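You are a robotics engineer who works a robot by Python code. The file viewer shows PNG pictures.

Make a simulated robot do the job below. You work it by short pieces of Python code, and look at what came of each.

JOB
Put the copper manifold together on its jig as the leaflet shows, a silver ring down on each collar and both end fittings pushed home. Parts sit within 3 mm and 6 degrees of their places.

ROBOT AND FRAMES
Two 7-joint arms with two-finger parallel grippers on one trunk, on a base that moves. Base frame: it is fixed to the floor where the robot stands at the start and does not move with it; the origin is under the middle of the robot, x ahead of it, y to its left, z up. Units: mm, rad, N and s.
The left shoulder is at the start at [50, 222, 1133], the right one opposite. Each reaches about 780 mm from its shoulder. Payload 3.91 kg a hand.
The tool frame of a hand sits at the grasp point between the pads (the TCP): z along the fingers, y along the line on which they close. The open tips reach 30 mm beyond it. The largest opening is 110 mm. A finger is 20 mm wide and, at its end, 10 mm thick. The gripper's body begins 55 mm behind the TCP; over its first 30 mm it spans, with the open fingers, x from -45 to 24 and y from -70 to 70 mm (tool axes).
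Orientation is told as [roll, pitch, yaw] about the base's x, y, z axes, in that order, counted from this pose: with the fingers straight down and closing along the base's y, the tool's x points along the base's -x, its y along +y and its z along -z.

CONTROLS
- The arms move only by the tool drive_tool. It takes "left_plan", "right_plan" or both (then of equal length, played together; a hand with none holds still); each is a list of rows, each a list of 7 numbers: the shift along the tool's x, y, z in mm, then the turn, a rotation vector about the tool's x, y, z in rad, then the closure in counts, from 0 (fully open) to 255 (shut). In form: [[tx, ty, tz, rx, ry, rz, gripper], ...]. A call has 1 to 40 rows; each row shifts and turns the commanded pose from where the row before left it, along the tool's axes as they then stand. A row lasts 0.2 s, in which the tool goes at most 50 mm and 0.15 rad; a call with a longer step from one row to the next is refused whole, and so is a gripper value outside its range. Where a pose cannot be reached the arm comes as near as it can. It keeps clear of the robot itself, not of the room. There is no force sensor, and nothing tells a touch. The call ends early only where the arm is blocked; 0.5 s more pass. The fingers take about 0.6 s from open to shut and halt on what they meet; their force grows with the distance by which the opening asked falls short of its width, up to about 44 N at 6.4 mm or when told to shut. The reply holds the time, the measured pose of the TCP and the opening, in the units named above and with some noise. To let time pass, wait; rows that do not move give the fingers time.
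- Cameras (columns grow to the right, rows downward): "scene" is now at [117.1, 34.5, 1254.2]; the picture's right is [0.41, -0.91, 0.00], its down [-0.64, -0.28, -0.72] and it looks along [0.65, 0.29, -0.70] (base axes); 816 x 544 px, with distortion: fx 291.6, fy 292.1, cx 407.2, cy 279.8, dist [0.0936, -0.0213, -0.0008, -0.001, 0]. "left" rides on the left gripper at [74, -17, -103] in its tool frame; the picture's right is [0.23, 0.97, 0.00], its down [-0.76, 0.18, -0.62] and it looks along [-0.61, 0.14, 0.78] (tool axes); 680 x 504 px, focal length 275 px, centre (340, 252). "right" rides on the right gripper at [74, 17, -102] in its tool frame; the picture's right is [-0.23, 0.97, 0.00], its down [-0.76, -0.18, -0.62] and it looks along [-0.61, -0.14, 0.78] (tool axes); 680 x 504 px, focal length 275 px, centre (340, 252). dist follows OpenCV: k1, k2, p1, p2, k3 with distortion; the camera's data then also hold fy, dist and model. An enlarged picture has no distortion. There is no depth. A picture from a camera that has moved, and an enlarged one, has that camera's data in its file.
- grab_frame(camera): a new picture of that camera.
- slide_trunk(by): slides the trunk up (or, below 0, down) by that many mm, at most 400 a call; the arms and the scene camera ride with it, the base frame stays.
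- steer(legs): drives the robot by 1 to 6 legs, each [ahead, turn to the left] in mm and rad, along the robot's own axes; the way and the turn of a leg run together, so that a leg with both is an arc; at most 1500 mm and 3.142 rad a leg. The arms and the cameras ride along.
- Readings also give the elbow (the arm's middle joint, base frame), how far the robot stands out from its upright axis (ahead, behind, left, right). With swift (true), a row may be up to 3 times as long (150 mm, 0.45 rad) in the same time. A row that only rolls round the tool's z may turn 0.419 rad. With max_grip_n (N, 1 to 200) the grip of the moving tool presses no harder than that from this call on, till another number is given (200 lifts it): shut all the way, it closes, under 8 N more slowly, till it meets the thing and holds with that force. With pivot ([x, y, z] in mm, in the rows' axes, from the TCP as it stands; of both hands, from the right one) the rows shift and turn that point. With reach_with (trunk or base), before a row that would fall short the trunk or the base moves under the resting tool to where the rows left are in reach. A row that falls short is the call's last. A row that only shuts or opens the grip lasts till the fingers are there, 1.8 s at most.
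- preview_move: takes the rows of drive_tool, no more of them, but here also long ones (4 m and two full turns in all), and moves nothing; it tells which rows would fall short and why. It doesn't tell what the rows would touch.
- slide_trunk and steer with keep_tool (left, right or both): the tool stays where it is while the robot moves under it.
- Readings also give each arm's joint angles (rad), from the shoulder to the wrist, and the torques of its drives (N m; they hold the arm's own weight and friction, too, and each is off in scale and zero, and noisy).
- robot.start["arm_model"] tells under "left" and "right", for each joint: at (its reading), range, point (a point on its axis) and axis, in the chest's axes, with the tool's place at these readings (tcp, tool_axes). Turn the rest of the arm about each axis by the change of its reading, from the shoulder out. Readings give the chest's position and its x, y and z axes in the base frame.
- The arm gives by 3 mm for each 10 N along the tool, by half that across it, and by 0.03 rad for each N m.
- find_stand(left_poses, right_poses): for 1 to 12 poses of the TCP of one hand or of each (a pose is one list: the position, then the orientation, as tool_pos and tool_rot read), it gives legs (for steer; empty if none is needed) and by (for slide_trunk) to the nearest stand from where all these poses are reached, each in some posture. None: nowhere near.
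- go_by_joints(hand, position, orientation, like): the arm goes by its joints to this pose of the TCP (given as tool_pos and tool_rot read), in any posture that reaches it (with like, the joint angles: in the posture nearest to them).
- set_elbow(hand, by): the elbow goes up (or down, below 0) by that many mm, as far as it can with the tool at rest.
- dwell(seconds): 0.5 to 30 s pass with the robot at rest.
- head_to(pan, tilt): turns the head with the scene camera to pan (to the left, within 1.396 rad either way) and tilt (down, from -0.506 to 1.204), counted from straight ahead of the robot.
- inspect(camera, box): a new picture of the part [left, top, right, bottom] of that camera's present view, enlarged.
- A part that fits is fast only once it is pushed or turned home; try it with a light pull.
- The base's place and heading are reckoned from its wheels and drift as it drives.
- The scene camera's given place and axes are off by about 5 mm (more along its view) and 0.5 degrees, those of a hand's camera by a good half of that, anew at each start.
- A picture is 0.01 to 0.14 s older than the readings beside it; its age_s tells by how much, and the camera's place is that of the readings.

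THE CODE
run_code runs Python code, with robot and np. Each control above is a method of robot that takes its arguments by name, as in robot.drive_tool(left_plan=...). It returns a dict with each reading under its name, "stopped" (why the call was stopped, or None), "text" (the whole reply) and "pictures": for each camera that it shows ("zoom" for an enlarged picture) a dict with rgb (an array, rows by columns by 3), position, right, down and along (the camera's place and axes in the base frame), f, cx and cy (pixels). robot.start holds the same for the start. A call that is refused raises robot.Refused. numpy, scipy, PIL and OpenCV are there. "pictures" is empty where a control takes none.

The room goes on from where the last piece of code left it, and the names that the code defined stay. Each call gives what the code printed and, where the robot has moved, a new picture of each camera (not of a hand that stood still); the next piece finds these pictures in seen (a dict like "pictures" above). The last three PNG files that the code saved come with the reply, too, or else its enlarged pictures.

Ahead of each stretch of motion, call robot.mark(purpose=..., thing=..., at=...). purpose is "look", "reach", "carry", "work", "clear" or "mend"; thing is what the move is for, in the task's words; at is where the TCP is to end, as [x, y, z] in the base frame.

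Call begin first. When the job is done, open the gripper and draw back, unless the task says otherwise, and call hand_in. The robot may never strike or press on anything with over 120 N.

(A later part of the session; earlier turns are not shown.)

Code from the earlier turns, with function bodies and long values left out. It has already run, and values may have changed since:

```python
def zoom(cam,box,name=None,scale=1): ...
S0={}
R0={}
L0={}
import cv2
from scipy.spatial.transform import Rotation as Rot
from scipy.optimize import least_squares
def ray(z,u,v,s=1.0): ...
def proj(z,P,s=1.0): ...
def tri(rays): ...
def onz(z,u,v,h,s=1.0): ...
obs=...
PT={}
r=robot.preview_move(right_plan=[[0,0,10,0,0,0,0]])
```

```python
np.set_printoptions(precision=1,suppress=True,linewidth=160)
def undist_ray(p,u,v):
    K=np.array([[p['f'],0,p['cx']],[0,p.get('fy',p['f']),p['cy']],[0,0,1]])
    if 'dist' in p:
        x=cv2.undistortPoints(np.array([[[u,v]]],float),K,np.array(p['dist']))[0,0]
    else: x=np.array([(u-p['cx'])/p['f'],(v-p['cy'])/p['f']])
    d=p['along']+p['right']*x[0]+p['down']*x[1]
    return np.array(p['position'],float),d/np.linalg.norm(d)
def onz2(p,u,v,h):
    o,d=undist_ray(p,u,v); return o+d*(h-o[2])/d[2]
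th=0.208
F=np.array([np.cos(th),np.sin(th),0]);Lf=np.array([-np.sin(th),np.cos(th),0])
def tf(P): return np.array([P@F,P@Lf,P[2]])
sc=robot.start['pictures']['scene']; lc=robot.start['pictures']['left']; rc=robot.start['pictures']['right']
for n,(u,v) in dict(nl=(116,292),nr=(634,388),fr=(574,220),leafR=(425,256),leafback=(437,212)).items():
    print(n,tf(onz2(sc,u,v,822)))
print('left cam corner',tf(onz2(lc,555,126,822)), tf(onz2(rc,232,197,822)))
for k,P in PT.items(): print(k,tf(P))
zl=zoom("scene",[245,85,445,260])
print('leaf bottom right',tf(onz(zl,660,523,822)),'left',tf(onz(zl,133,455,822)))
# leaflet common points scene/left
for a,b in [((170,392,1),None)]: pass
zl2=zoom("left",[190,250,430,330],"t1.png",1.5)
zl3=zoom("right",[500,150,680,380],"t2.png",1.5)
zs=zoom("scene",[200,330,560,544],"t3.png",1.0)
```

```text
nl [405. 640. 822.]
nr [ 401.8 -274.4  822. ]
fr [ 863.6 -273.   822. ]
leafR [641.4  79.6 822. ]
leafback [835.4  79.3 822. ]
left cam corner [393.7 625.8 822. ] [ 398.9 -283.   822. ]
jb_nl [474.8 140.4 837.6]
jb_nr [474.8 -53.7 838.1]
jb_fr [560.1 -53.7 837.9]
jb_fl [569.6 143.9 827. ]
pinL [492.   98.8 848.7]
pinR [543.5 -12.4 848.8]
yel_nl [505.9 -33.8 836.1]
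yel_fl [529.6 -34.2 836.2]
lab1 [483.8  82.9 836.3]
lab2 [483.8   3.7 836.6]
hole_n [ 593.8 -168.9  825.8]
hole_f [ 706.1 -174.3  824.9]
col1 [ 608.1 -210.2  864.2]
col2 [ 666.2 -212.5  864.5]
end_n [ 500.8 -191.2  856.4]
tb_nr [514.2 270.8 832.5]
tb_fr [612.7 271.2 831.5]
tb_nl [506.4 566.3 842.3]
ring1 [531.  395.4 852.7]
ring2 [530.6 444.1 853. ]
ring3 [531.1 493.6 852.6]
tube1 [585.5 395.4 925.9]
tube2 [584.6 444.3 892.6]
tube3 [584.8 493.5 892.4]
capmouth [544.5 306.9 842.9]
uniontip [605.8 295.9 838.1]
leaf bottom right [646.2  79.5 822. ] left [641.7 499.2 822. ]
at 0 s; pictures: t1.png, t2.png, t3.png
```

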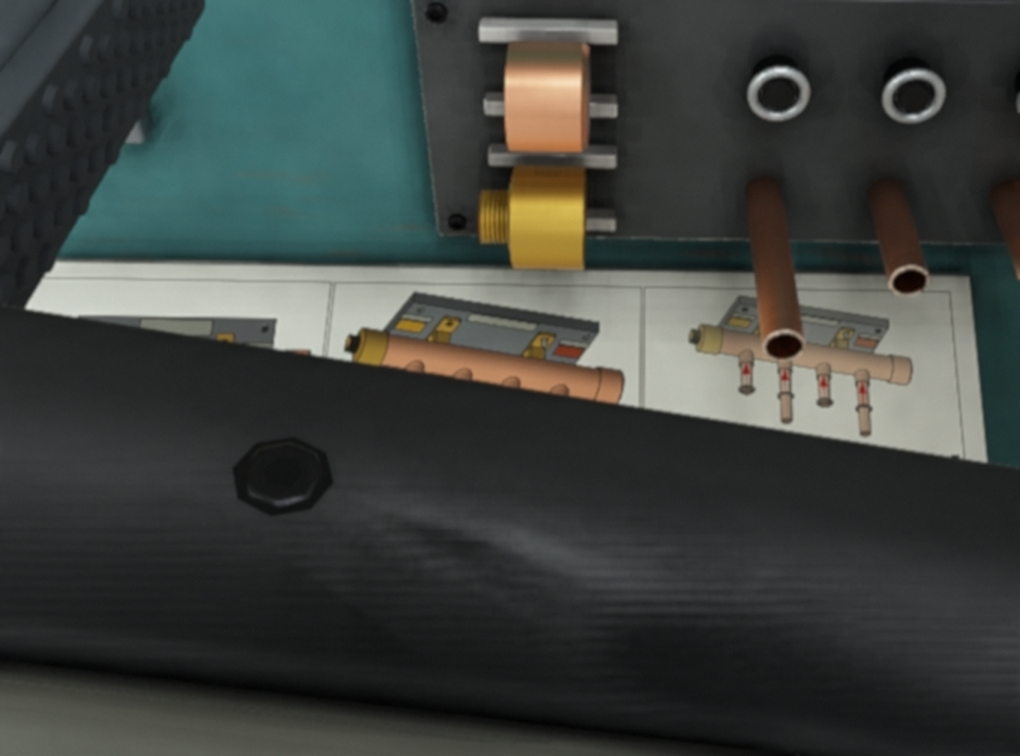

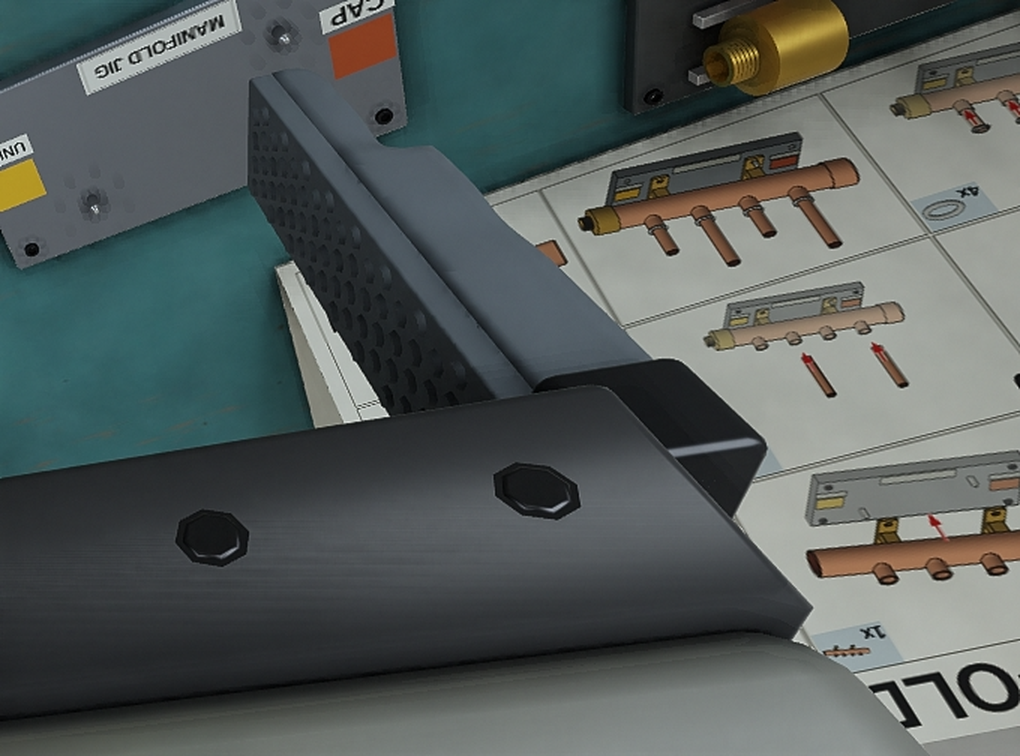

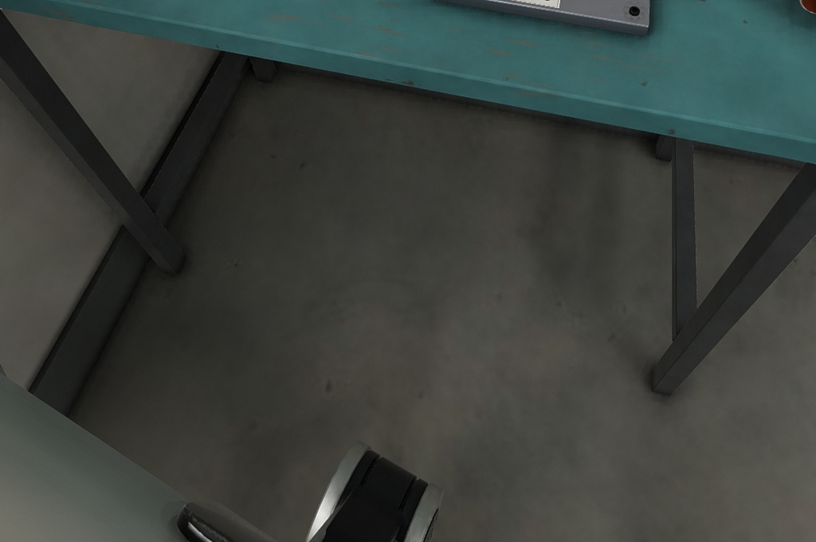

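```python
del obs['col1'],obs['col2']
obs['col1']=[(S0['pipe'],727,449),(R0['pipe'],370,457)]
obs['col2']=[(S0['pipe'],705,327),(R0['pipe'],472,617),(L0['pipe'],15,414)]
obs['col3']=[(S0['pipe'],685,219),(L0['pipe'],152,557)]
# leaflet points: scene zl (scale1 -> x1.5), right zl3
obs['lf1']=[(zl,310*1.5,220*1.5),(zl3,935,236)]
obs['lf2']=[(zl,305*1.5,346*1.5),(zl3,823,96),]
obs['lf2']=[(zl,302*1.5,470*1.5),(zl3,823,96),(zl2,643,288)]
obs['lf1']=[(zl,305*1.5,346*1.5),(zl3,935,236)]
def camid(z):
    p=z['position']
    return 0 if p[0]<150 else (1 if p[1]>300 else 2)
names=list(obs)
def adj(z,x):
    R=Rot.from_rotvec(x[3:]).as_matrix()
    w=dict(z); w['position']=z['position']+x[:3]
    for k in('right','down','along'): w[k]=R@z[k]
    return w
def res(x):
    c=x[:18].reshape(3,6);P=x[18:].reshape(-1,3);r=[]
    for i,k in enumerate(names):
        for z,u,v in obs[k]:
            r+=list((proj(adj(z,c[camid(z)]),P[i],1.5)[0]-[u,v])/1.5)
    for j,(sp,sr) in enumerate([(3.5,.006),(2.2,.004),(2.2,.004)]):
        r+=list(c[j,:3]/sp)+list(c[j,3:]/sr)
    for grp in(['jb_nl','jb_nr','jb_fr','jb_fl'],['yel_nl','yel_fl','lab1','lab2'],['tb_nr','tb_fr','tb_nl'],['ring1','ring2','ring3'],['col1','col2','col3']):
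        zs_=np.array([P[names.index(k)][2] for k in grp]); r+=list((zs_-zs_.mean())/0.2)
    return np.array(r)
x0=np.concatenate([np.zeros(18)]+[tri([ray(z,u,v,1.5) for z,u,v in obs[k]])[0] for k in names])
s=least_squares(res,x0,loss='soft_l1')
np.set_printoptions(precision=4,suppress=True,linewidth=160)
C0=s.x[:18].reshape(3,6);print(C0, s.cost)
np.set_printoptions(precision=1,suppress=True,linewidth=160)
P0={k:s.x[18:].reshape(-1,3)[i] for i,k in enumerate(names)}
for k in names: print(k,P0[k],tf(P0[k]),[np.round(np.linalg.norm(proj(adj(z,C0[camid(z)]),P0[k],1.5)[0]-[u,v]),1) for z,u,v in obs[k]])
zsa=adj(zs,C0[0])
for n,(u,v) in dict(legL=(172,270),legR=(662,392),wallL1=(70,413),wallL2=(245,70),wheel=(400,470)).items(): print(n,tf(onz(zsa,u,v,0)))
print(onz(zsa,400,465,150),onz(zsa,362,442,150))
```

```text
[[-0.7163 -6.3036  0.5105 -0.0039 -0.0028  0.0002]
 [ 1.7361 -0.262  -1.2207 -0.0019 -0.0001 -0.0022]
 [-1.2481  1.9737  0.9445  0.0019  0.0028  0.0039]] 25.09627926105658
jb_nl [435.5 234.  837.4] [474.4 139.  837.4] [np.float64(0.9), np.float64(0.7), np.float64(0.3)]
jb_nr [476.2  43.6 837.4] [474.9 -55.7 837.4] [np.float64(0.3), np.float64(0.9), np.float64(0.7)]
jb_fr [559.6  61.4 837.4] [560.2 -55.5 837.4] [np.float64(0.3), np.float64(0.2), np.float64(0.5)]
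jb_fl [519.1 251.7 837.4] [559.9 139.1 837.4] [np.float64(0.7), np.float64(0.7)]
pinL [461.1 196.9 848.5] [491.8  97.4 848.5] [np.float64(1.5), np.float64(0.4), np.float64(2.6)]
pinR [534.7  98.5 848.4] [543.6 -14.  848.4] [np.float64(2.4), np.float64(1.1), np.float64(2.1)]
yel_nl [502.3  69.5 835.6] [505.8 -35.7 835.6] [np.float64(1.4), np.float64(1.8), np.float64(0.7)]
yel_fl [525.6  74.1 835.6] [529.6 -36.  835.6] [np.float64(1.4), np.float64(1.0), np.float64(1.1)]
lab1 [456.4 179.5 835.7] [483.6  81.4 835.7] [np.float64(0.9), np.float64(0.7), np.float64(1.5)]
lab2 [473.1 101.7 835.7] [483.9   1.8 835.7] [np.float64(0.8), np.float64(1.4), np.float64(1.4)]
hole_n [616.8 -44.8 825. ] [ 594.2 -171.2  825. ] [np.float64(0.6), np.float64(0.5), np.float64(0.1)]
hole_f [726.9 -26.5 825.1] [ 705.8 -176.   825.1] [np.float64(0.3), np.float64(0.2)]
end_n [530.3 -86.3 855.4] [ 501.  -193.9  855.4] [np.float64(0.5), np.float64(0.5)]
tb_nr [446.2 369.2 833.4] [512.8 269.1 833.4] [np.float64(1.4), np.float64(0.8), np.float64(0.2)]
tb_fr [541.6 389.4 833.4] [610.3 269.2 833.4] [np.float64(1.4), np.float64(0.5), np.float64(0.9)]
tb_nl [383.8 662.6 833.4] [512.4 569.  833.4] [np.float64(0.6), np.float64(0.6)]
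ring1 [443.9 497.  845. ] [537.  394.6 845. ] [np.float64(0.3), np.float64(0.3)]
ring2 [433.4 545.5 845. ] [536.7 444.3 845. ] [np.float64(0.3), np.float64(0.3)]
ring3 [423.2 594.5 845. ] [536.8 494.3 845. ] [np.float64(0.5), np.float64(0.4)]
tube1 [497.5 508.1 920.1] [591.7 394.5 920.1] [np.float64(0.4), np.float64(0.4)]
tube2 [486.6 556.6 885.9] [591.1 444.2 885.9] [np.float64(0.1), np.float64(0.1)]
tube3 [476.5 605.6 885.5] [591.3 494.2 885.5] [np.float64(0.7), np.float64(0.8)]
capmouth [459.7 399.8 856.1] [532.4 296.2 856.1] [np.float64(0.8), np.float64(0.4)]
uniontip [519.1 400.  852.8] [590.5 284.2 852.8] [np.float64(2.5), np.float64(1.0)]
col1 [594.5 -75.5 887.8] [ 566.1 -196.6  887.8] [np.float64(0.7), np.float64(0.4)]
col2 [649.9 -66.2 887.8] [ 622.3 -199.   887.8] [np.float64(1.8), np.float64(0.8), np.float64(1.8)]
col3 [703.8 -57.2 887.9] [ 676.8 -201.3  887.9] [np.float64(1.6), np.float64(1.0)]
lf1 [603.3 485.1 906.5] [690.5 350.1 906.5] [np.float64(1.4), np.float64(1.0)]
lf2 [559.  473.1 833.7] [644.6 347.5 833.7] [np.float64(11.1), np.float64(2.5), np.float64(0.4)]
legL [435.2 585.4   0. ]
legR [ 433.8 -245.2    0. ]
wallL1 [216.  631.4   0. ]
wallL2 [839.8 640.2   0. ]
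wheel [256.4 124.3   0. ]
[216.6 159.5 150. ] [217.4 215.8 150. ]
at 0 s; pictures: none, as the robot has not moved
```

```python
zf1=zoom("scene",[400,0,800,240],"t1.png",1.5)
zf2=zoom("right",[130,150,600,350],"t2.png",1.8)
zf3=zoom("left",[100,140,560,350],"t3.png",1.8)
for z in (zf1,zf2,zf3): print(z['rgb'].shape,z['f'],z['cx'],z['cy'])
```

```text
(542, 816, 3) 647.5 15.9 584.6
(504, 680, 3) 398.4 303.8 254.9
(504, 680, 3) 407.1 354.8 262.3
at 0 s; pictures: t1.png, t2.png, t3.png
```

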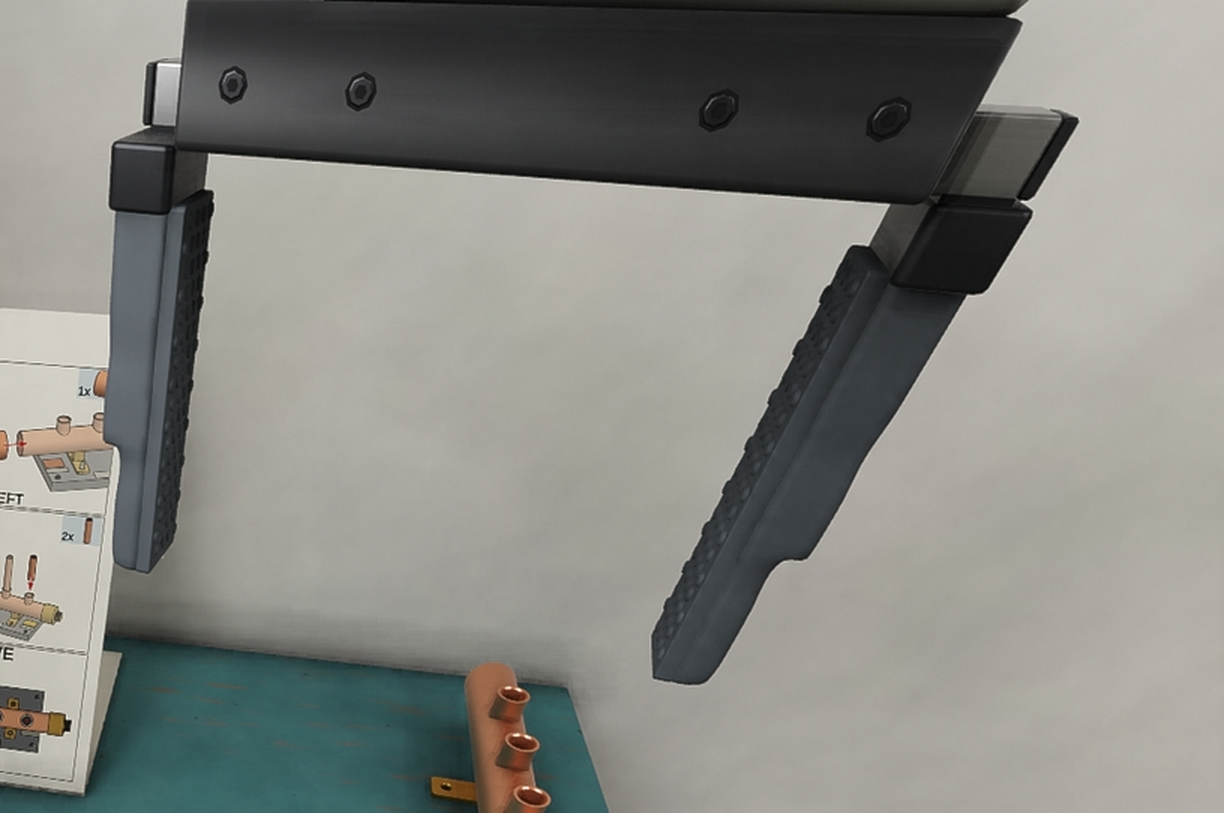

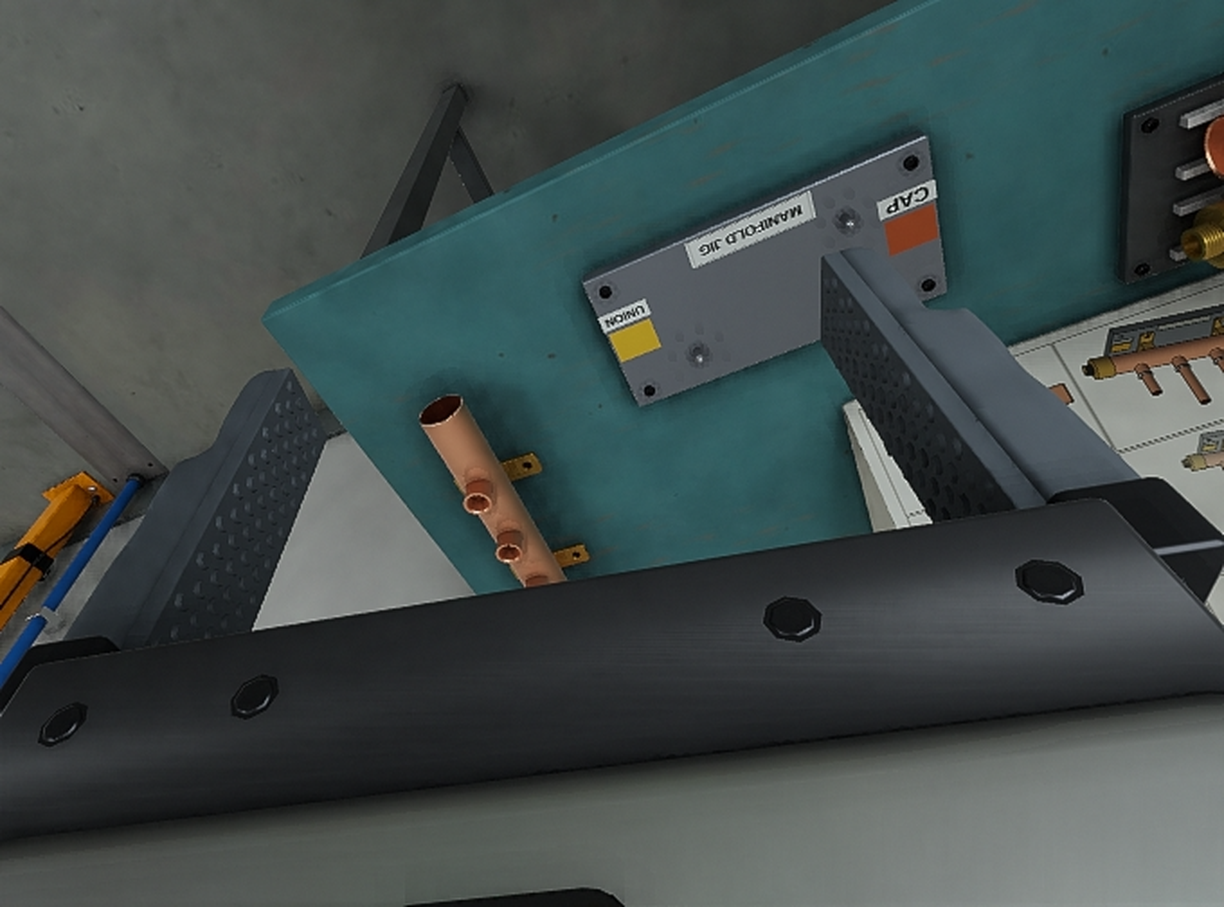

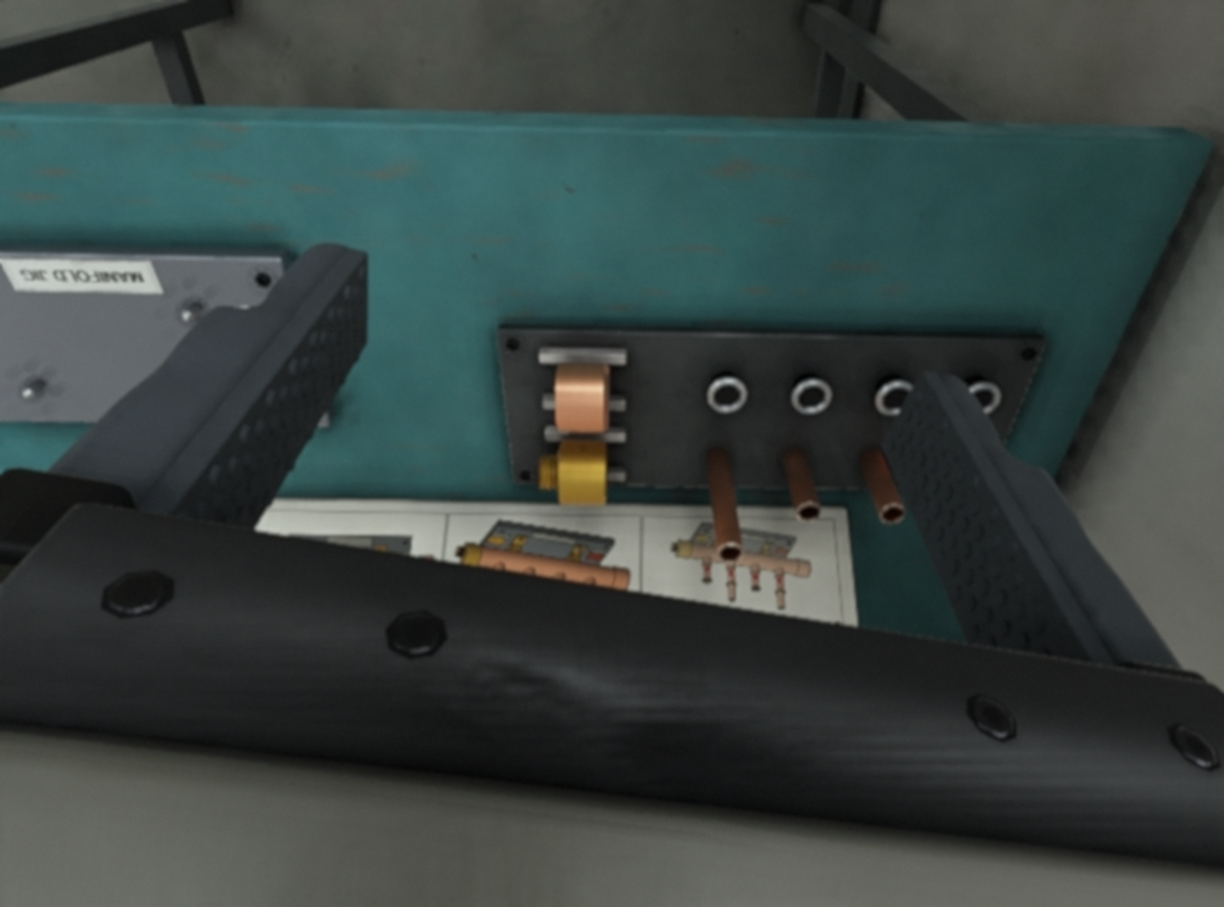

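```python
R0m=np.diag([-1.,1,-1])
def Rtool(rpy): return Rot.from_euler('xyz',rpy).as_matrix()@R0m
def rpy_of(R): return Rot.from_matrix(R@R0m.T).as_euler('xyz')
pR=np.array([340.2,30.0,1173.3]);RR=Rtool([0,0,0])
def tool(P,p=pR,R=RR): return R.T@(P-p)
a1=adj(zf1,C0[0]);a2=adj(zf2,C0[2])
for n,(p1,p2) in dict(screw1=((232,85),(1050,582)),screw2=((360,92),(792,619)),screw3=((718,109),(254,696)),screw4=((888,118),(62,723)),
   tipLin=((151,572),(822,258)),tipRin=((654,678),(291,369)),stepR=((806,558),(178,462)),stepL=((106,441),(958,310))).items():
    P,e=tri([ray(a1,*p1,1.5),ray(a2,*p2,1.8)]);print(n,tool(P),e)
# on pad plane y=+-55, nominal mount
def mount(z,p,R): return R.T@(z['position']-p),np.stack([R.T@z['right'],R.T@z['down'],R.T@z['along']],1)
for zz,p,pts in((zf2,pR,[(822,258,55),(821,341,55),(291,369,-55),(327,436,-55)]),(zf3,np.array([300.2,410.6,1108]),[(367,253,-55),(367,338,-55),(925,371,55),(885,438,55)])):
    for u,v,y in pts:
        o,d=ray(zz,u,v,1.8);o=tool(o,p);d=RR.T@d
        print(o,o+d*(y-o[1])/d[1])
AM=robot.start['arm_model']
def fk(hand,q):
    m=AM[hand];R=np.eye(3);t=np.zeros(3);pts=[]
    for i in range(7):
        a=np.array(m['axis'][i]);a=a/np.linalg.norm(a);p=np.array(m['point'][i])
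        pts.append(R@p+t)
        Ri=Rot.from_rotvec(a*(q[i]-m['at'][i])).as_matrix()
        t=R@(p-Ri@p)+t;R=R@Ri
    return R@np.array(m['tcp'])+t,R@np.array(m['tool_axes']).T,np.array(pts)
for h in('left','right'):
    q=np.array(AM[h]['at']);best=0
    for j4 in np.linspace(.035,2.5,12):
        q[3]=j4;p=fk(h,q)[2];print(h,round(j4,2),np.linalg.norm(p[5]-p[1]).round(0),end='; ')
    print()
```

```text
screw1 [ 23.1  51.1 -63.9] [0.51, 0.51]
screw2 [ 22.5  30.4 -63.6] [0.43, 0.43]
screw3 [ 22.6 -20.4 -63.7] [0.14, 0.14]
screw4 [ 22.8 -41.2 -63.8] [0.04, 0.04]
tipLin [ 9.1 60.5 29.8] [0.65, 0.65]
tipRin [  8.8 -51.4  30.6] [0.22, 0.22]
stepR [  9.8 -64.6   0.7] [0.09, 0.09]
stepL [ 9.9 73.5  0.7] [0.26, 0.26]
[  74.7   19.  -103.1] [13.6 55.  18.3]
[  74.7   19.  -103.1] [-3.6 55.  18.6]
[  74.7   19.  -103.1] [  6.2 -55.   33.8]
[  74.7   19.  -103.1] [-13. -55.  34.]
[  73.8  -16.6 -102.7] [  7.7 -55.   34.7]
[  73.8  -16.6 -102.7] [-11.4 -55.   35. ]
[  73.8  -16.6 -102.7] [14.5 55.  21.6]
[  73.8  -16.6 -102.7] [-2.9 55.  22.6]
left 0.04 586.0; left 0.26 586.0; left 0.48 578.0; left 0.71 563.0; left 0.93 541.0; left 1.16 512.0; left 1.38 477.0; left 1.6 436.0; left 1.83 389.0; left 2.05 338.0; left 2.28 282.0; left 2.5 223.0; 
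right 0.04 586.0; right 0.26 586.0; right 0.48 578.0; right 0.71 563.0; right 0.93 541.0; right 1.16 512.0; right 1.38 477.0; right 1.6 436.0; right 1.83 389.0; right 2.05 338.0; right 2.28 282.0; right 2.5 223.0;
at 0 s; pictures: none, as the robot has not moved
```

```python
def B(f,l,z): return F*f+Lf*l+np.array([0,0,z])
def pose(P,yaw): return [float(x) for x in P]+[0,0,float(yaw)]
lp=[pose(B(591,544,935),th+np.pi/2),pose(B(591,544,1000),th+np.pi/2),pose(B(537,544,875),th+np.pi/2),pose(B(518,-135,880),th+np.pi/2),pose(B(518,120,1040),th+np.pi/2),pose(B(532,312,870),th+np.pi/2)]
rp=[pose(B(650,-200,870),th-.04),pose(B(650,-200,930),th-.04),pose(B(518,42,885),th+np.pi/2),pose(B(518,42,940),th+np.pi/2)]
print(robot.find_stand(left_poses=lp,right_poses=rp))
for ahead,turn in[(110,0),(120,0.1),(110,0.208),(130,.208),(130,.1)]:
    c=np.array([ahead*np.sinc(turn/np.pi),ahead*(1-np.cos(turn))/turn if turn else 0,0]);Rz=Rot.from_euler('z',turn).as_matrix()
    sl=c+Rz@[50,222,1133];sr=c+Rz@[50,-222,1133]
    print(ahead,turn,[int(np.linalg.norm(np.array(p[:3])+[0,0,190]-sl)) for p in lp],[int(np.linalg.norm(np.array(p[:3])+[0,0,190]-sr)) for p in rp], 'leg in robot frame',Rz.T@(B(434,-245,0)-c))
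print(onz(zsa,362,442,150),onz(zsa,440,485,150),onz(zsa,362,442,90),onz(zsa,440,485,90))
```

```text
{'stopped': None, 'text': 'legs: [[0.0, 0.321], [237.2, 0.0], [0.0, -0.321]]\nby: 0.0', 'legs': [[0.0, 0.321], [237.2, 0.0], [0.0, -0.321]], 'by': 0.0, 'pictures': {}}
110 0 [529, 532, 496, 453, 336, 360] [546, 541, 504, 501] leg in robot frame [ 365.2 -150.1    0. ]
120 0.1 [529, 532, 494, 469, 348, 366] [512, 507, 474, 471] leg in robot frame [ 338.1 -190.8    0. ]
110 0.208 [545, 548, 508, 502, 382, 393] [497, 492, 456, 452] leg in robot frame [ 324.8 -233.6    0. ]
130 0.208 [531, 534, 495, 486, 363, 374] [477, 472, 441, 438] leg in robot frame [ 304.9 -231.5    0. ]
130 0.1 [522, 525, 488, 461, 338, 357] [503, 498, 468, 464] leg in robot frame [ 328.1 -190.3    0. ]
[217.4 215.8 150. ] [219.6 104.2 150. ] [222.8 226.   90. ] [225.2 108.3  90. ]
at 0 s; pictures: scene
```

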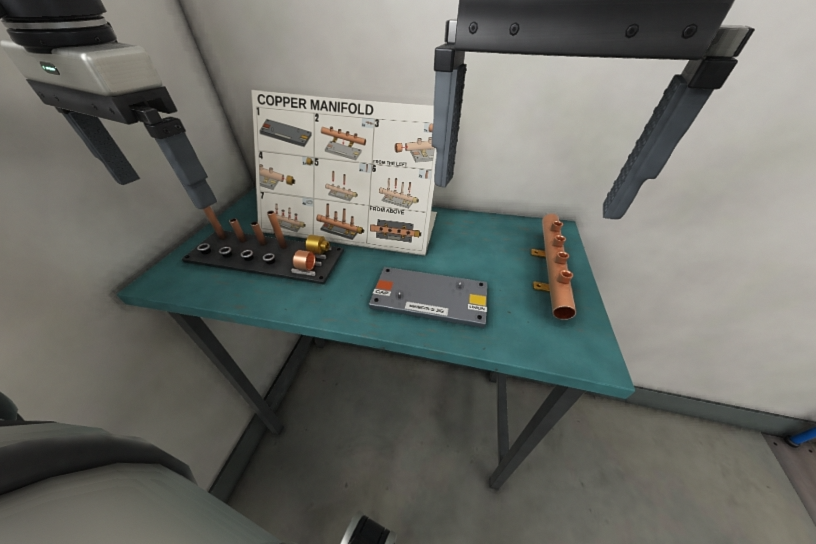

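```python
CMD={'left':[np.array([300.3,410.5,1108.3]),Rtool([0,0,0])],'right':[np.array([340.2,30.0,1173.3]),Rtool([0,0,0])]}
def rel(p0,R0,p1,R1,g=0):
    return [float(x) for x in R0.T@(p1-p0)]+[float(x) for x in Rot.from_matrix(R0.T@R1).as_rotvec()]+[g]
def prev(hand,poses,start=None):
    p,R=start or CMD[hand];rows=[]
    for P,Rr in poses:
        rows.append(rel(p,R,P,Rr));p,R=P,Rr
    return robot.preview_move(**{hand+'_plan':rows})['text']
for ahead,turn in[(120,0.1),(140,0.1)]:
    c=np.array([ahead*np.sinc(turn/np.pi),ahead*(1-np.cos(turn))/turn if turn else 0,0]);Rz=Rot.from_euler('z',turn).as_matrix()
    cv=lambda p:(Rz.T@(np.array(p[:3])-c),Rz.T@Rtool(p[3:]))
    print(prev('left',[cv(lp[i]) for i in(5,4,3,4,1,0,1,2)]))
    print(prev('right',[cv(rp[i]) for i in(1,0,1,3,2)]))
```

```text
left hand would fall short: row 3, 4 (row 3: joint 1, 2 at its end (1 is at the shoulder); short by 207.0 mm and 0.0 rad; another posture of the arm reaches the last pose; with reach_with the robot looks for a place from which the rows are in reach)
right hand would fall short: row 4, 5 (row 4: joint 7 at its end (1 is at the shoulder); short by 84.0 mm and 0.489 rad; another posture of the arm reaches the last pose; with reach_with the robot looks for a place from which the rows are in reach)
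left hand would fall short: row 3, 4 (row 3: the arm would meet the other arm; short by 246.0 mm and 0.0 rad; another posture of the arm reaches the last pose; with reach_with the robot looks for a place from which the rows are in reach)
right hand would fall short: row 4, 5 (row 4: joint 7 at its end (1 is at the shoulder); short by 65.0 mm and 0.384 rad; another posture of the arm reaches the last pose; with reach_with the robot looks for a place from which the rows are in reach)
at 0 s; pictures: scene
```

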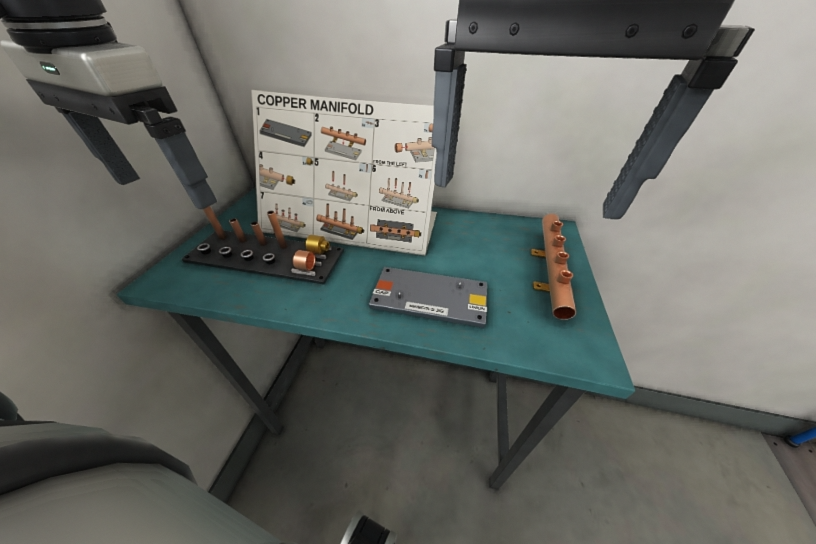

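```python
def ik(hand,P,R,q0,elz=None,w=0.0):
    # P,R in chest frame
    lo,hi=np.array(AM[hand]['range']).T
    def r(q):
        p,Rq,pts=fk(hand,q)
        e=list(p-P)+list(300*Rot.from_matrix(Rq@R.T).as_rotvec())
        if elz is not None: e.append((pts[3][2]-elz)*0.3)
        return np.array(e+list(0.05*(q-q0)))
    s=least_squares(r,np.clip(q0,lo+1e-3,hi-1e-3),bounds=(lo,hi))
    p,Rq,pts=fk(hand,s.x)
    return s.x,np.linalg.norm(s.fun[:6]),pts[3],np.minimum(s.x-lo,hi-s.x).min()
np.set_printoptions(precision=2,suppress=True,linewidth=160)
def stand(ahead,turn):
    c=np.array([ahead*np.sinc(turn/np.pi),ahead*(1-np.cos(turn))/turn if turn else 0,1133]);Rz=Rot.from_euler('z',turn).as_matrix();return c,Rz
c,Rz=stand(130,0.08)
tg=dict(cap=(532,312,875),capP=(518,215,885),unionP=(518,-135,885),tubeP=(518,-40,990),tubeP1=(518,125,1030),tube4=(591,544,930),ring4=(537,544,875),ringP=(518,-40,935))
for nm,q0,yaw in[('cur+',np.array(AM['left']['at']),np.pi/2),('cur-',np.array(AM['left']['at']),-np.pi/2),('normB+',np.array([1.3,.5,-1.2,1.5,-1.1,1.6,-1.2]),np.pi/2)]:
    print(nm)
    for k,v in tg.items():
        for elz in ((None,) if nm!='normB+' else (None,-60)):
            q,e,el,m=ik('left',Rz.T@(B(*v)-c),Rz.T@Rtool([0,0,th+yaw]),q0,elz)
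            print('  ',k,q,round(e,1),tf(Rz@el+c).round(0),round(m,2))
```

```text
cur+
   cap [-0.61  2.15  0.04  1.98  1.84 -0.82  2.21] 0.0 [ 348.  424. 1257.] 0.41
   capP [-0.69  2.57  0.11  2.13  2.01 -0.57  2.45] 0.0 [ 401.  329. 1313.] 0.0
   unionP [-1.15  2.57  1.06  2.06  1.8  -0.93  3.  ] 161.0 [ 464.  308. 1229.] 0.0
   tubeP [-1.15  2.57  1.28  1.98  1.88 -1.29  3.  ] 57.0 [ 463.  306. 1234.] 0.0
   tubeP1 [-0.49  2.57  0.54  2.08  2.29 -1.05  2.53] 0.0 [ 359.  327. 1351.] 0.0
   tube4 [ 0.74  1.28 -0.44  1.09  1.23 -1.75  1.35] 0.0 [ 317.  463. 1076.] 0.26
   ring4 [ 0.06  1.59 -0.32  1.32  1.66 -1.32  1.43] 0.0 [ 263.  485. 1134.] 0.68
   ringP [-1.15  2.57  1.12  2.02  1.82 -1.13  3.  ] 68.2 [ 463.  307. 1231.] 0.0
cur-
   cap [ 0.4   1.33 -0.5   1.98  1.33 -1.59 -0.92] 0.0 [ 290.  470. 1065.] 0.42
   capP [-0.79  2.26  0.36  2.13  1.73 -0.88 -0.54] 0.0 [ 385.  396. 1256.] 0.31
   unionP [-1.15  2.57  1.07  2.1   1.74 -0.93 -0.04] 160.1 [ 464.  308. 1230.] 0.0
   tubeP [-1.15  2.57  1.29  2.01  1.86 -1.29 -0.09] 56.3 [ 463.  306. 1234.] 0.0
   tubeP1 [-0.57  2.47  0.66  2.08  2.19 -1.15 -0.52] 0.0 [ 370.  348. 1327.] 0.1
   tube4 [-0.74  1.93  0.25  1.09  2.06 -1.26 -1.83] 0.0 [ 328.  456. 1200.] 0.41
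   ring4 [ 0.07  1.59 -0.33  1.32  1.66 -1.32 -1.71] 0.0 [ 263.  485. 1134.] 0.68
   ringP [-1.15  2.57  1.13  2.05  1.79 -1.13 -0.08] 67.5 [ 463.  307. 1231.] 0.0
normB+
   cap [ 1.14  1.44 -1.34  1.98 -1.7   1.41 -0.89] 0.0 [ 299.  475. 1112.] 0.53
   cap [ 0.47  1.35 -0.58  1.98 -1.79  1.56 -0.92] 0.0 [ 292.  472. 1073.] 0.45
   capP [ 1.16  1.23 -1.31  2.13 -1.76  1.53 -0.55] 0.0 [ 351.  450. 1090.] 0.38
   capP [ 0.99  1.21 -1.12  2.13 -1.79  1.59 -0.56] 0.0 [ 348.  448. 1073.] 0.38
   unionP [ 1.38  0.06 -1.54  1.5  -1.76  1.58 -0.01] 0.0 [ 496.  153. 1077.] 0.43
   unionP [ 1.37  0.06 -1.52  1.5  -1.78  1.59 -0.01] 0.0 [ 496.  153. 1073.] 0.41
   tubeP [ 1.56  0.37 -1.41  1.82 -1.54  1.73  0.01] 0.0 [ 500.  244. 1134.] 0.28
   tubeP [ 1.33  0.3  -1.15  1.82 -1.72  1.96 -0.01] 0.0 [ 496.  227. 1073.] 0.05
   tubeP1 [ 1.55  0.9  -1.23  2.08 -1.42  1.86 -0.25] 0.0 [ 432.  387. 1136.] 0.15
   tubeP1 [ 1.33  0.84 -0.97  2.08 -1.5   2.01 -0.23] 2.4 [ 439.  374. 1094.] 0.0
   tube4 [ 1.31  1.4  -1.28  1.09 -1.62  1.57 -1.76] 0.0 [ 312.  471. 1120.] 0.43
   tube4 [ 0.72  1.27 -0.4   1.09 -1.94  1.76 -1.8 ] 0.0 [ 318.  462. 1073.] 0.25
   ring4 [ 1.13  1.58 -1.37  1.32 -1.51  1.34 -1.71] 0.0 [ 262.  485. 1129.] 0.66
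   ring4 [-0.12  1.36  0.17  1.32 -1.78  1.56 -1.73] 0.0 [ 256.  480. 1073.] 0.45
   ringP [ 1.43  0.38 -1.44  1.83 -1.68  1.68 -0.  ] 0.0 [ 497.  246. 1095.] 0.32
   ringP [ 1.34  0.36 -1.34  1.83 -1.74  1.76 -0.02] 0.0 [ 494.  243. 1073.] 0.24
at 0 s; pictures: none, as the robot has not moved
```

```python
def frame(cam): return robot.grab_frame(camera=cam)['pictures'][cam]
def projd(p,P):
    P=np.atleast_2d(P)-p['position'];w=P@p['along'];x=(P@p['right'])/w;y=(P@p['down'])/w
    if 'dist' in p:
        k=p['dist'];r2=x*x+y*y;g=1+k[0]*r2+k[1]*r2*r2;x=x*g;y=y*g
    return np.stack([p['cx']+p['f']*x,p['cy']+p['f']*y],1)
def zat(cam,P,mag=6.0,name=None,scale=1.5,p=None):
    p=p or frame(cam);H,W=p['rgb'].shape[:2]
    u,v=projd(p,P)[0];w,h=W/mag/2,H/mag/2
    u=min(max(u,w),W-w);v=min(max(v,h),H-h)
    z=zoom(cam,[round(u-w),round(v-h),round(u+w),round(v+h)],name,scale);z['cam']=cam
    return z
S0['fit']=zat('scene',B(560,310,855));S0['rings']=zat('scene',B(560,450,870));S0['rings2']=zat('scene',B(560,520,870))
R0['fit']=zat('right',B(560,310,855));L0['fit']=zat('left',B(560,310,855));L0['rings']=zat('left',B(560,450,870))
LOG=[]
def show(r,hands=('left','right')):
    print('t',r.get('clock'),'stopped',r['stopped'])
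    for h in hands:
        print(h,'pos(table)',tf(np.array(r[h+'_tool_pos'])).round(1),'rot',np.round(r[h+'_tool_rot'],3).tolist(),'w',r[h+'_gripper_width'],'q',np.round(r[h+'_joint angles'],2).tolist(),'el',tf(np.array(r[h+'_elbow'])).round(0))
    print('chest',r['chest position'],r['robot x, y, heading'],r['stands out'])
robot.mark(purpose="reach",thing="header pipe",at=[float(x) for x in B(650,-200,870)])
r=robot.steer(legs=[[130,0.08]]);LOG.append(r);print(r['text']);show(r)
```

```text
clock: 1.5
left_tool_pos: [394.7, 437.3, 1107.2]
left_tool_rot: [0.002, -0.002, 0.08]
left_gripper_width: 110.1
left_joint angles: [0.354, 1.99, -0.047, 1.986, 2.065, -1.695, 0.363]
left_joint torques: [4.01, 9.03, 4.57, -3.0, 0.01, 0.0, -0.02]
left_elbow: [117.4, 500.6, 1253.0]
right_tool_pos: [464.4, 61.5, 1174.3]
right_tool_rot: [0.0, 0.0, 0.078]
right_gripper_width: 110.0
right_joint angles: [1.963, 0.11, -1.232, 1.539, -1.164, 1.937, -1.567]
right_joint torques: [11.07, 1.65, 4.96, -1.62, 0.05, -0.01, -0.02]
right_elbow: [469.3, -203.6, 1254.4]
trunk travel left (down, up): [-375.0, 107.0]
robot x, y, heading: [128.9, 4.8, 0.079]
stands out: [396.0, 293.0, 564.0, 297.0]
chest position: [128.2, 4.4, 1131.8]
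chest axes: [[0.997, 0.0779, -0.0004], [-0.0779, 0.997, -0.0001], [0.0004, 0.0001, 1.0]]
head pan, tilt: [0.421, 0.771]
t 1.5 stopped None
left pos(table) [ 476.5  346.4 1107.2] rot [0.002, -0.002, 0.08] w 110.1 q [0.35, 1.99, -0.05, 1.99, 2.06, -1.7, 0.36] el [ 218.  466. 1253.]
right pos(table) [ 467.1  -35.7 1174.3] rot [0.0, 0.0, 0.078] w 110.0 q [1.96, 0.11, -1.23, 1.54, -1.16, 1.94, -1.57] el [ 417. -296. 1254.]
chest [128.2, 4.4, 1131.8] [128.9, 4.8, 0.079] [396.0, 293.0, 564.0, 297.0]
at 2 s; pictures: scene, right, left, 042_zoom.png, 044_zoom.png, 046_zoom.png
```

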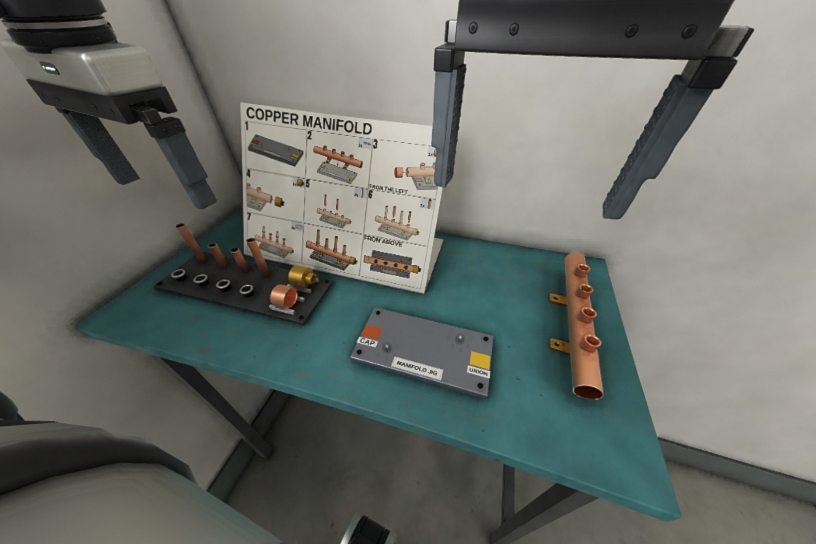

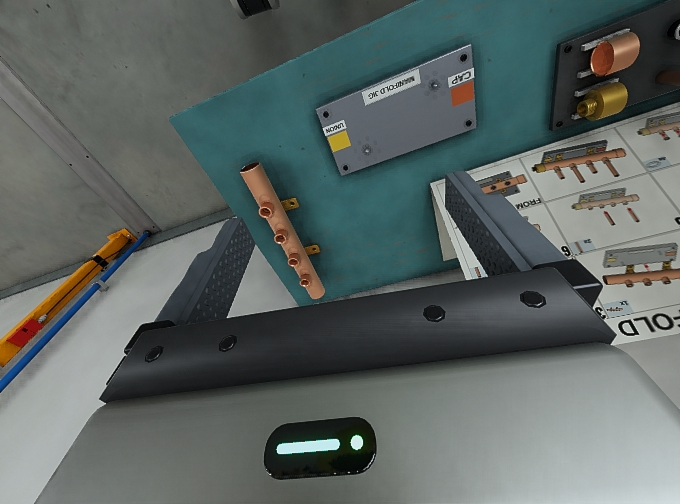

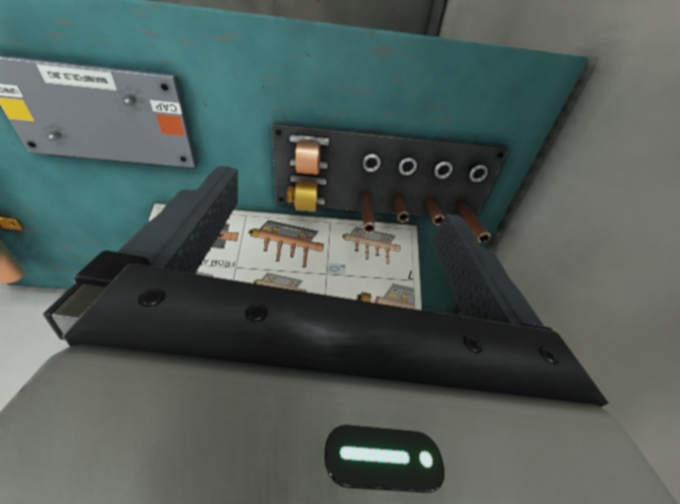

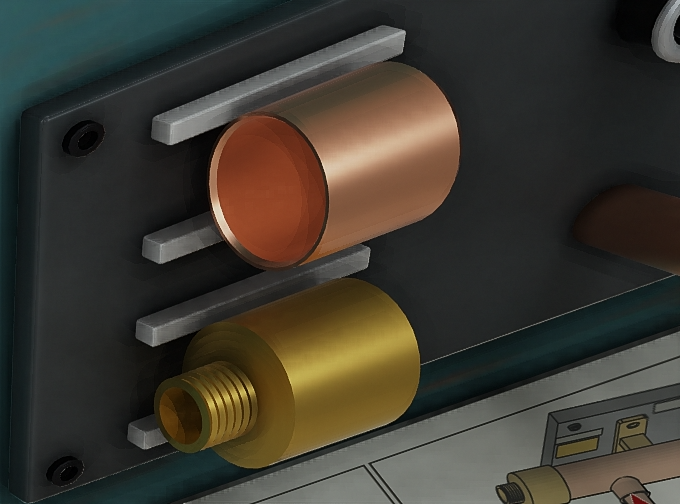

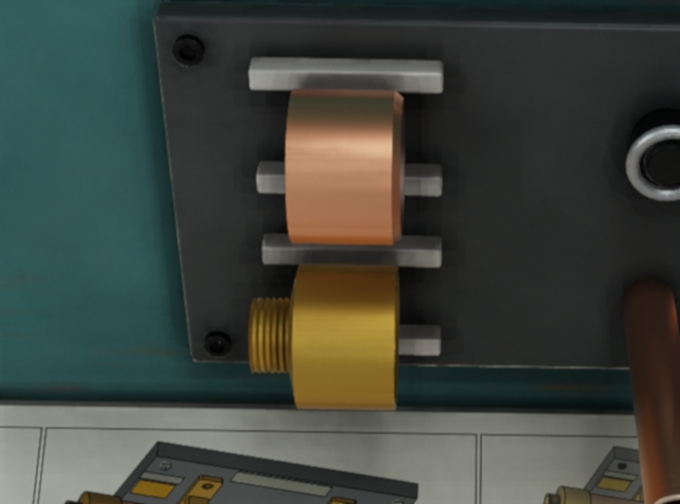

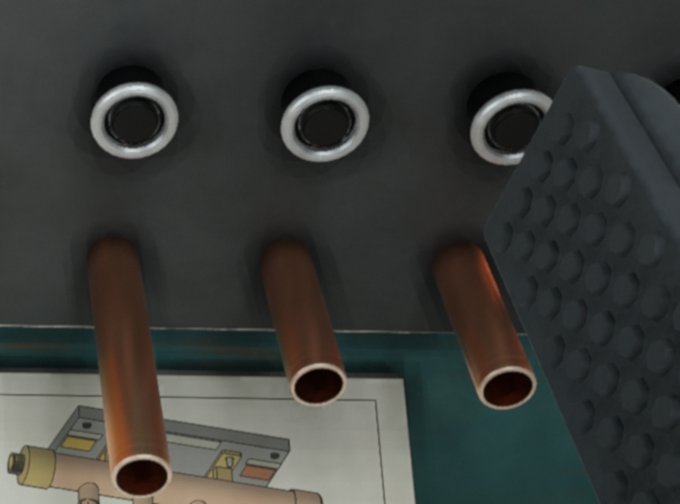

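```python
import time
S1={};R1={};L1={}
ps,pr,pl=frame('scene'),frame('right'),frame('left')
S1['jig']=zat('scene',B(518,42,836),5,'t1.png',p=ps)
S1['pipe']=zat('scene',B(610,-198,860),3.3,'t2.png',p=ps)
S1['pipeA']=zat('scene',B(560,-195,860),6,p=ps);S1['pipeB']=zat('scene',B(700,-200,860),6,p=ps)
S1['fit']=zat('scene',B(560,310,850),6,p=ps);S1['rings']=zat('scene',B(560,465,875),5.5,p=ps)
R1['jig']=zat('right',B(518,42,836),3.6,p=pr)
R1['pipe']=zat('right',B(630,-198,860),3.2,'t3.png',p=pr)
R1['pipeA']=zat('right',B(570,-195,860),6,p=pr);R1['pipeB']=zat('right',B(710,-200,860),6,p=pr)
R1['fit']=zat('right',B(560,310,850),5,p=pr)
L1['jig']=zat('left',B(518,42,836),3.4,p=pl);L1['fit']=zat('left',B(560,305,850),5.5,p=pl);L1['rings']=zat('left',B(560,470,870),4.2,p=pl)
for p in(ps,pr,pl): print({k:v for k,v in p.items() if k in('position','right','down','along')})
```

```text
{'position': array([ 241.9,   48.2, 1254.1]), 'right': array([ 0.48, -0.88, -0.  ]), 'down': array([-0.61, -0.33, -0.72]), 'along': array([ 0.63,  0.34, -0.7 ])}
{'position': array([ 391.4,   73.5, 1276. ]), 'right': array([ 0.15,  0.99, -0.  ]), 'down': array([ 0.77, -0.12,  0.62]), 'along': array([ 0.62, -0.09, -0.78])}
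{'position': array([ 322.9,  414.6, 1212.7]), 'right': array([-0.3 ,  0.95,  0.  ]), 'down': array([0.74, 0.24, 0.62]), 'along': array([ 0.59,  0.19, -0.78])}
at 2 s; pictures: t1.png, t2.png, t3.png
```

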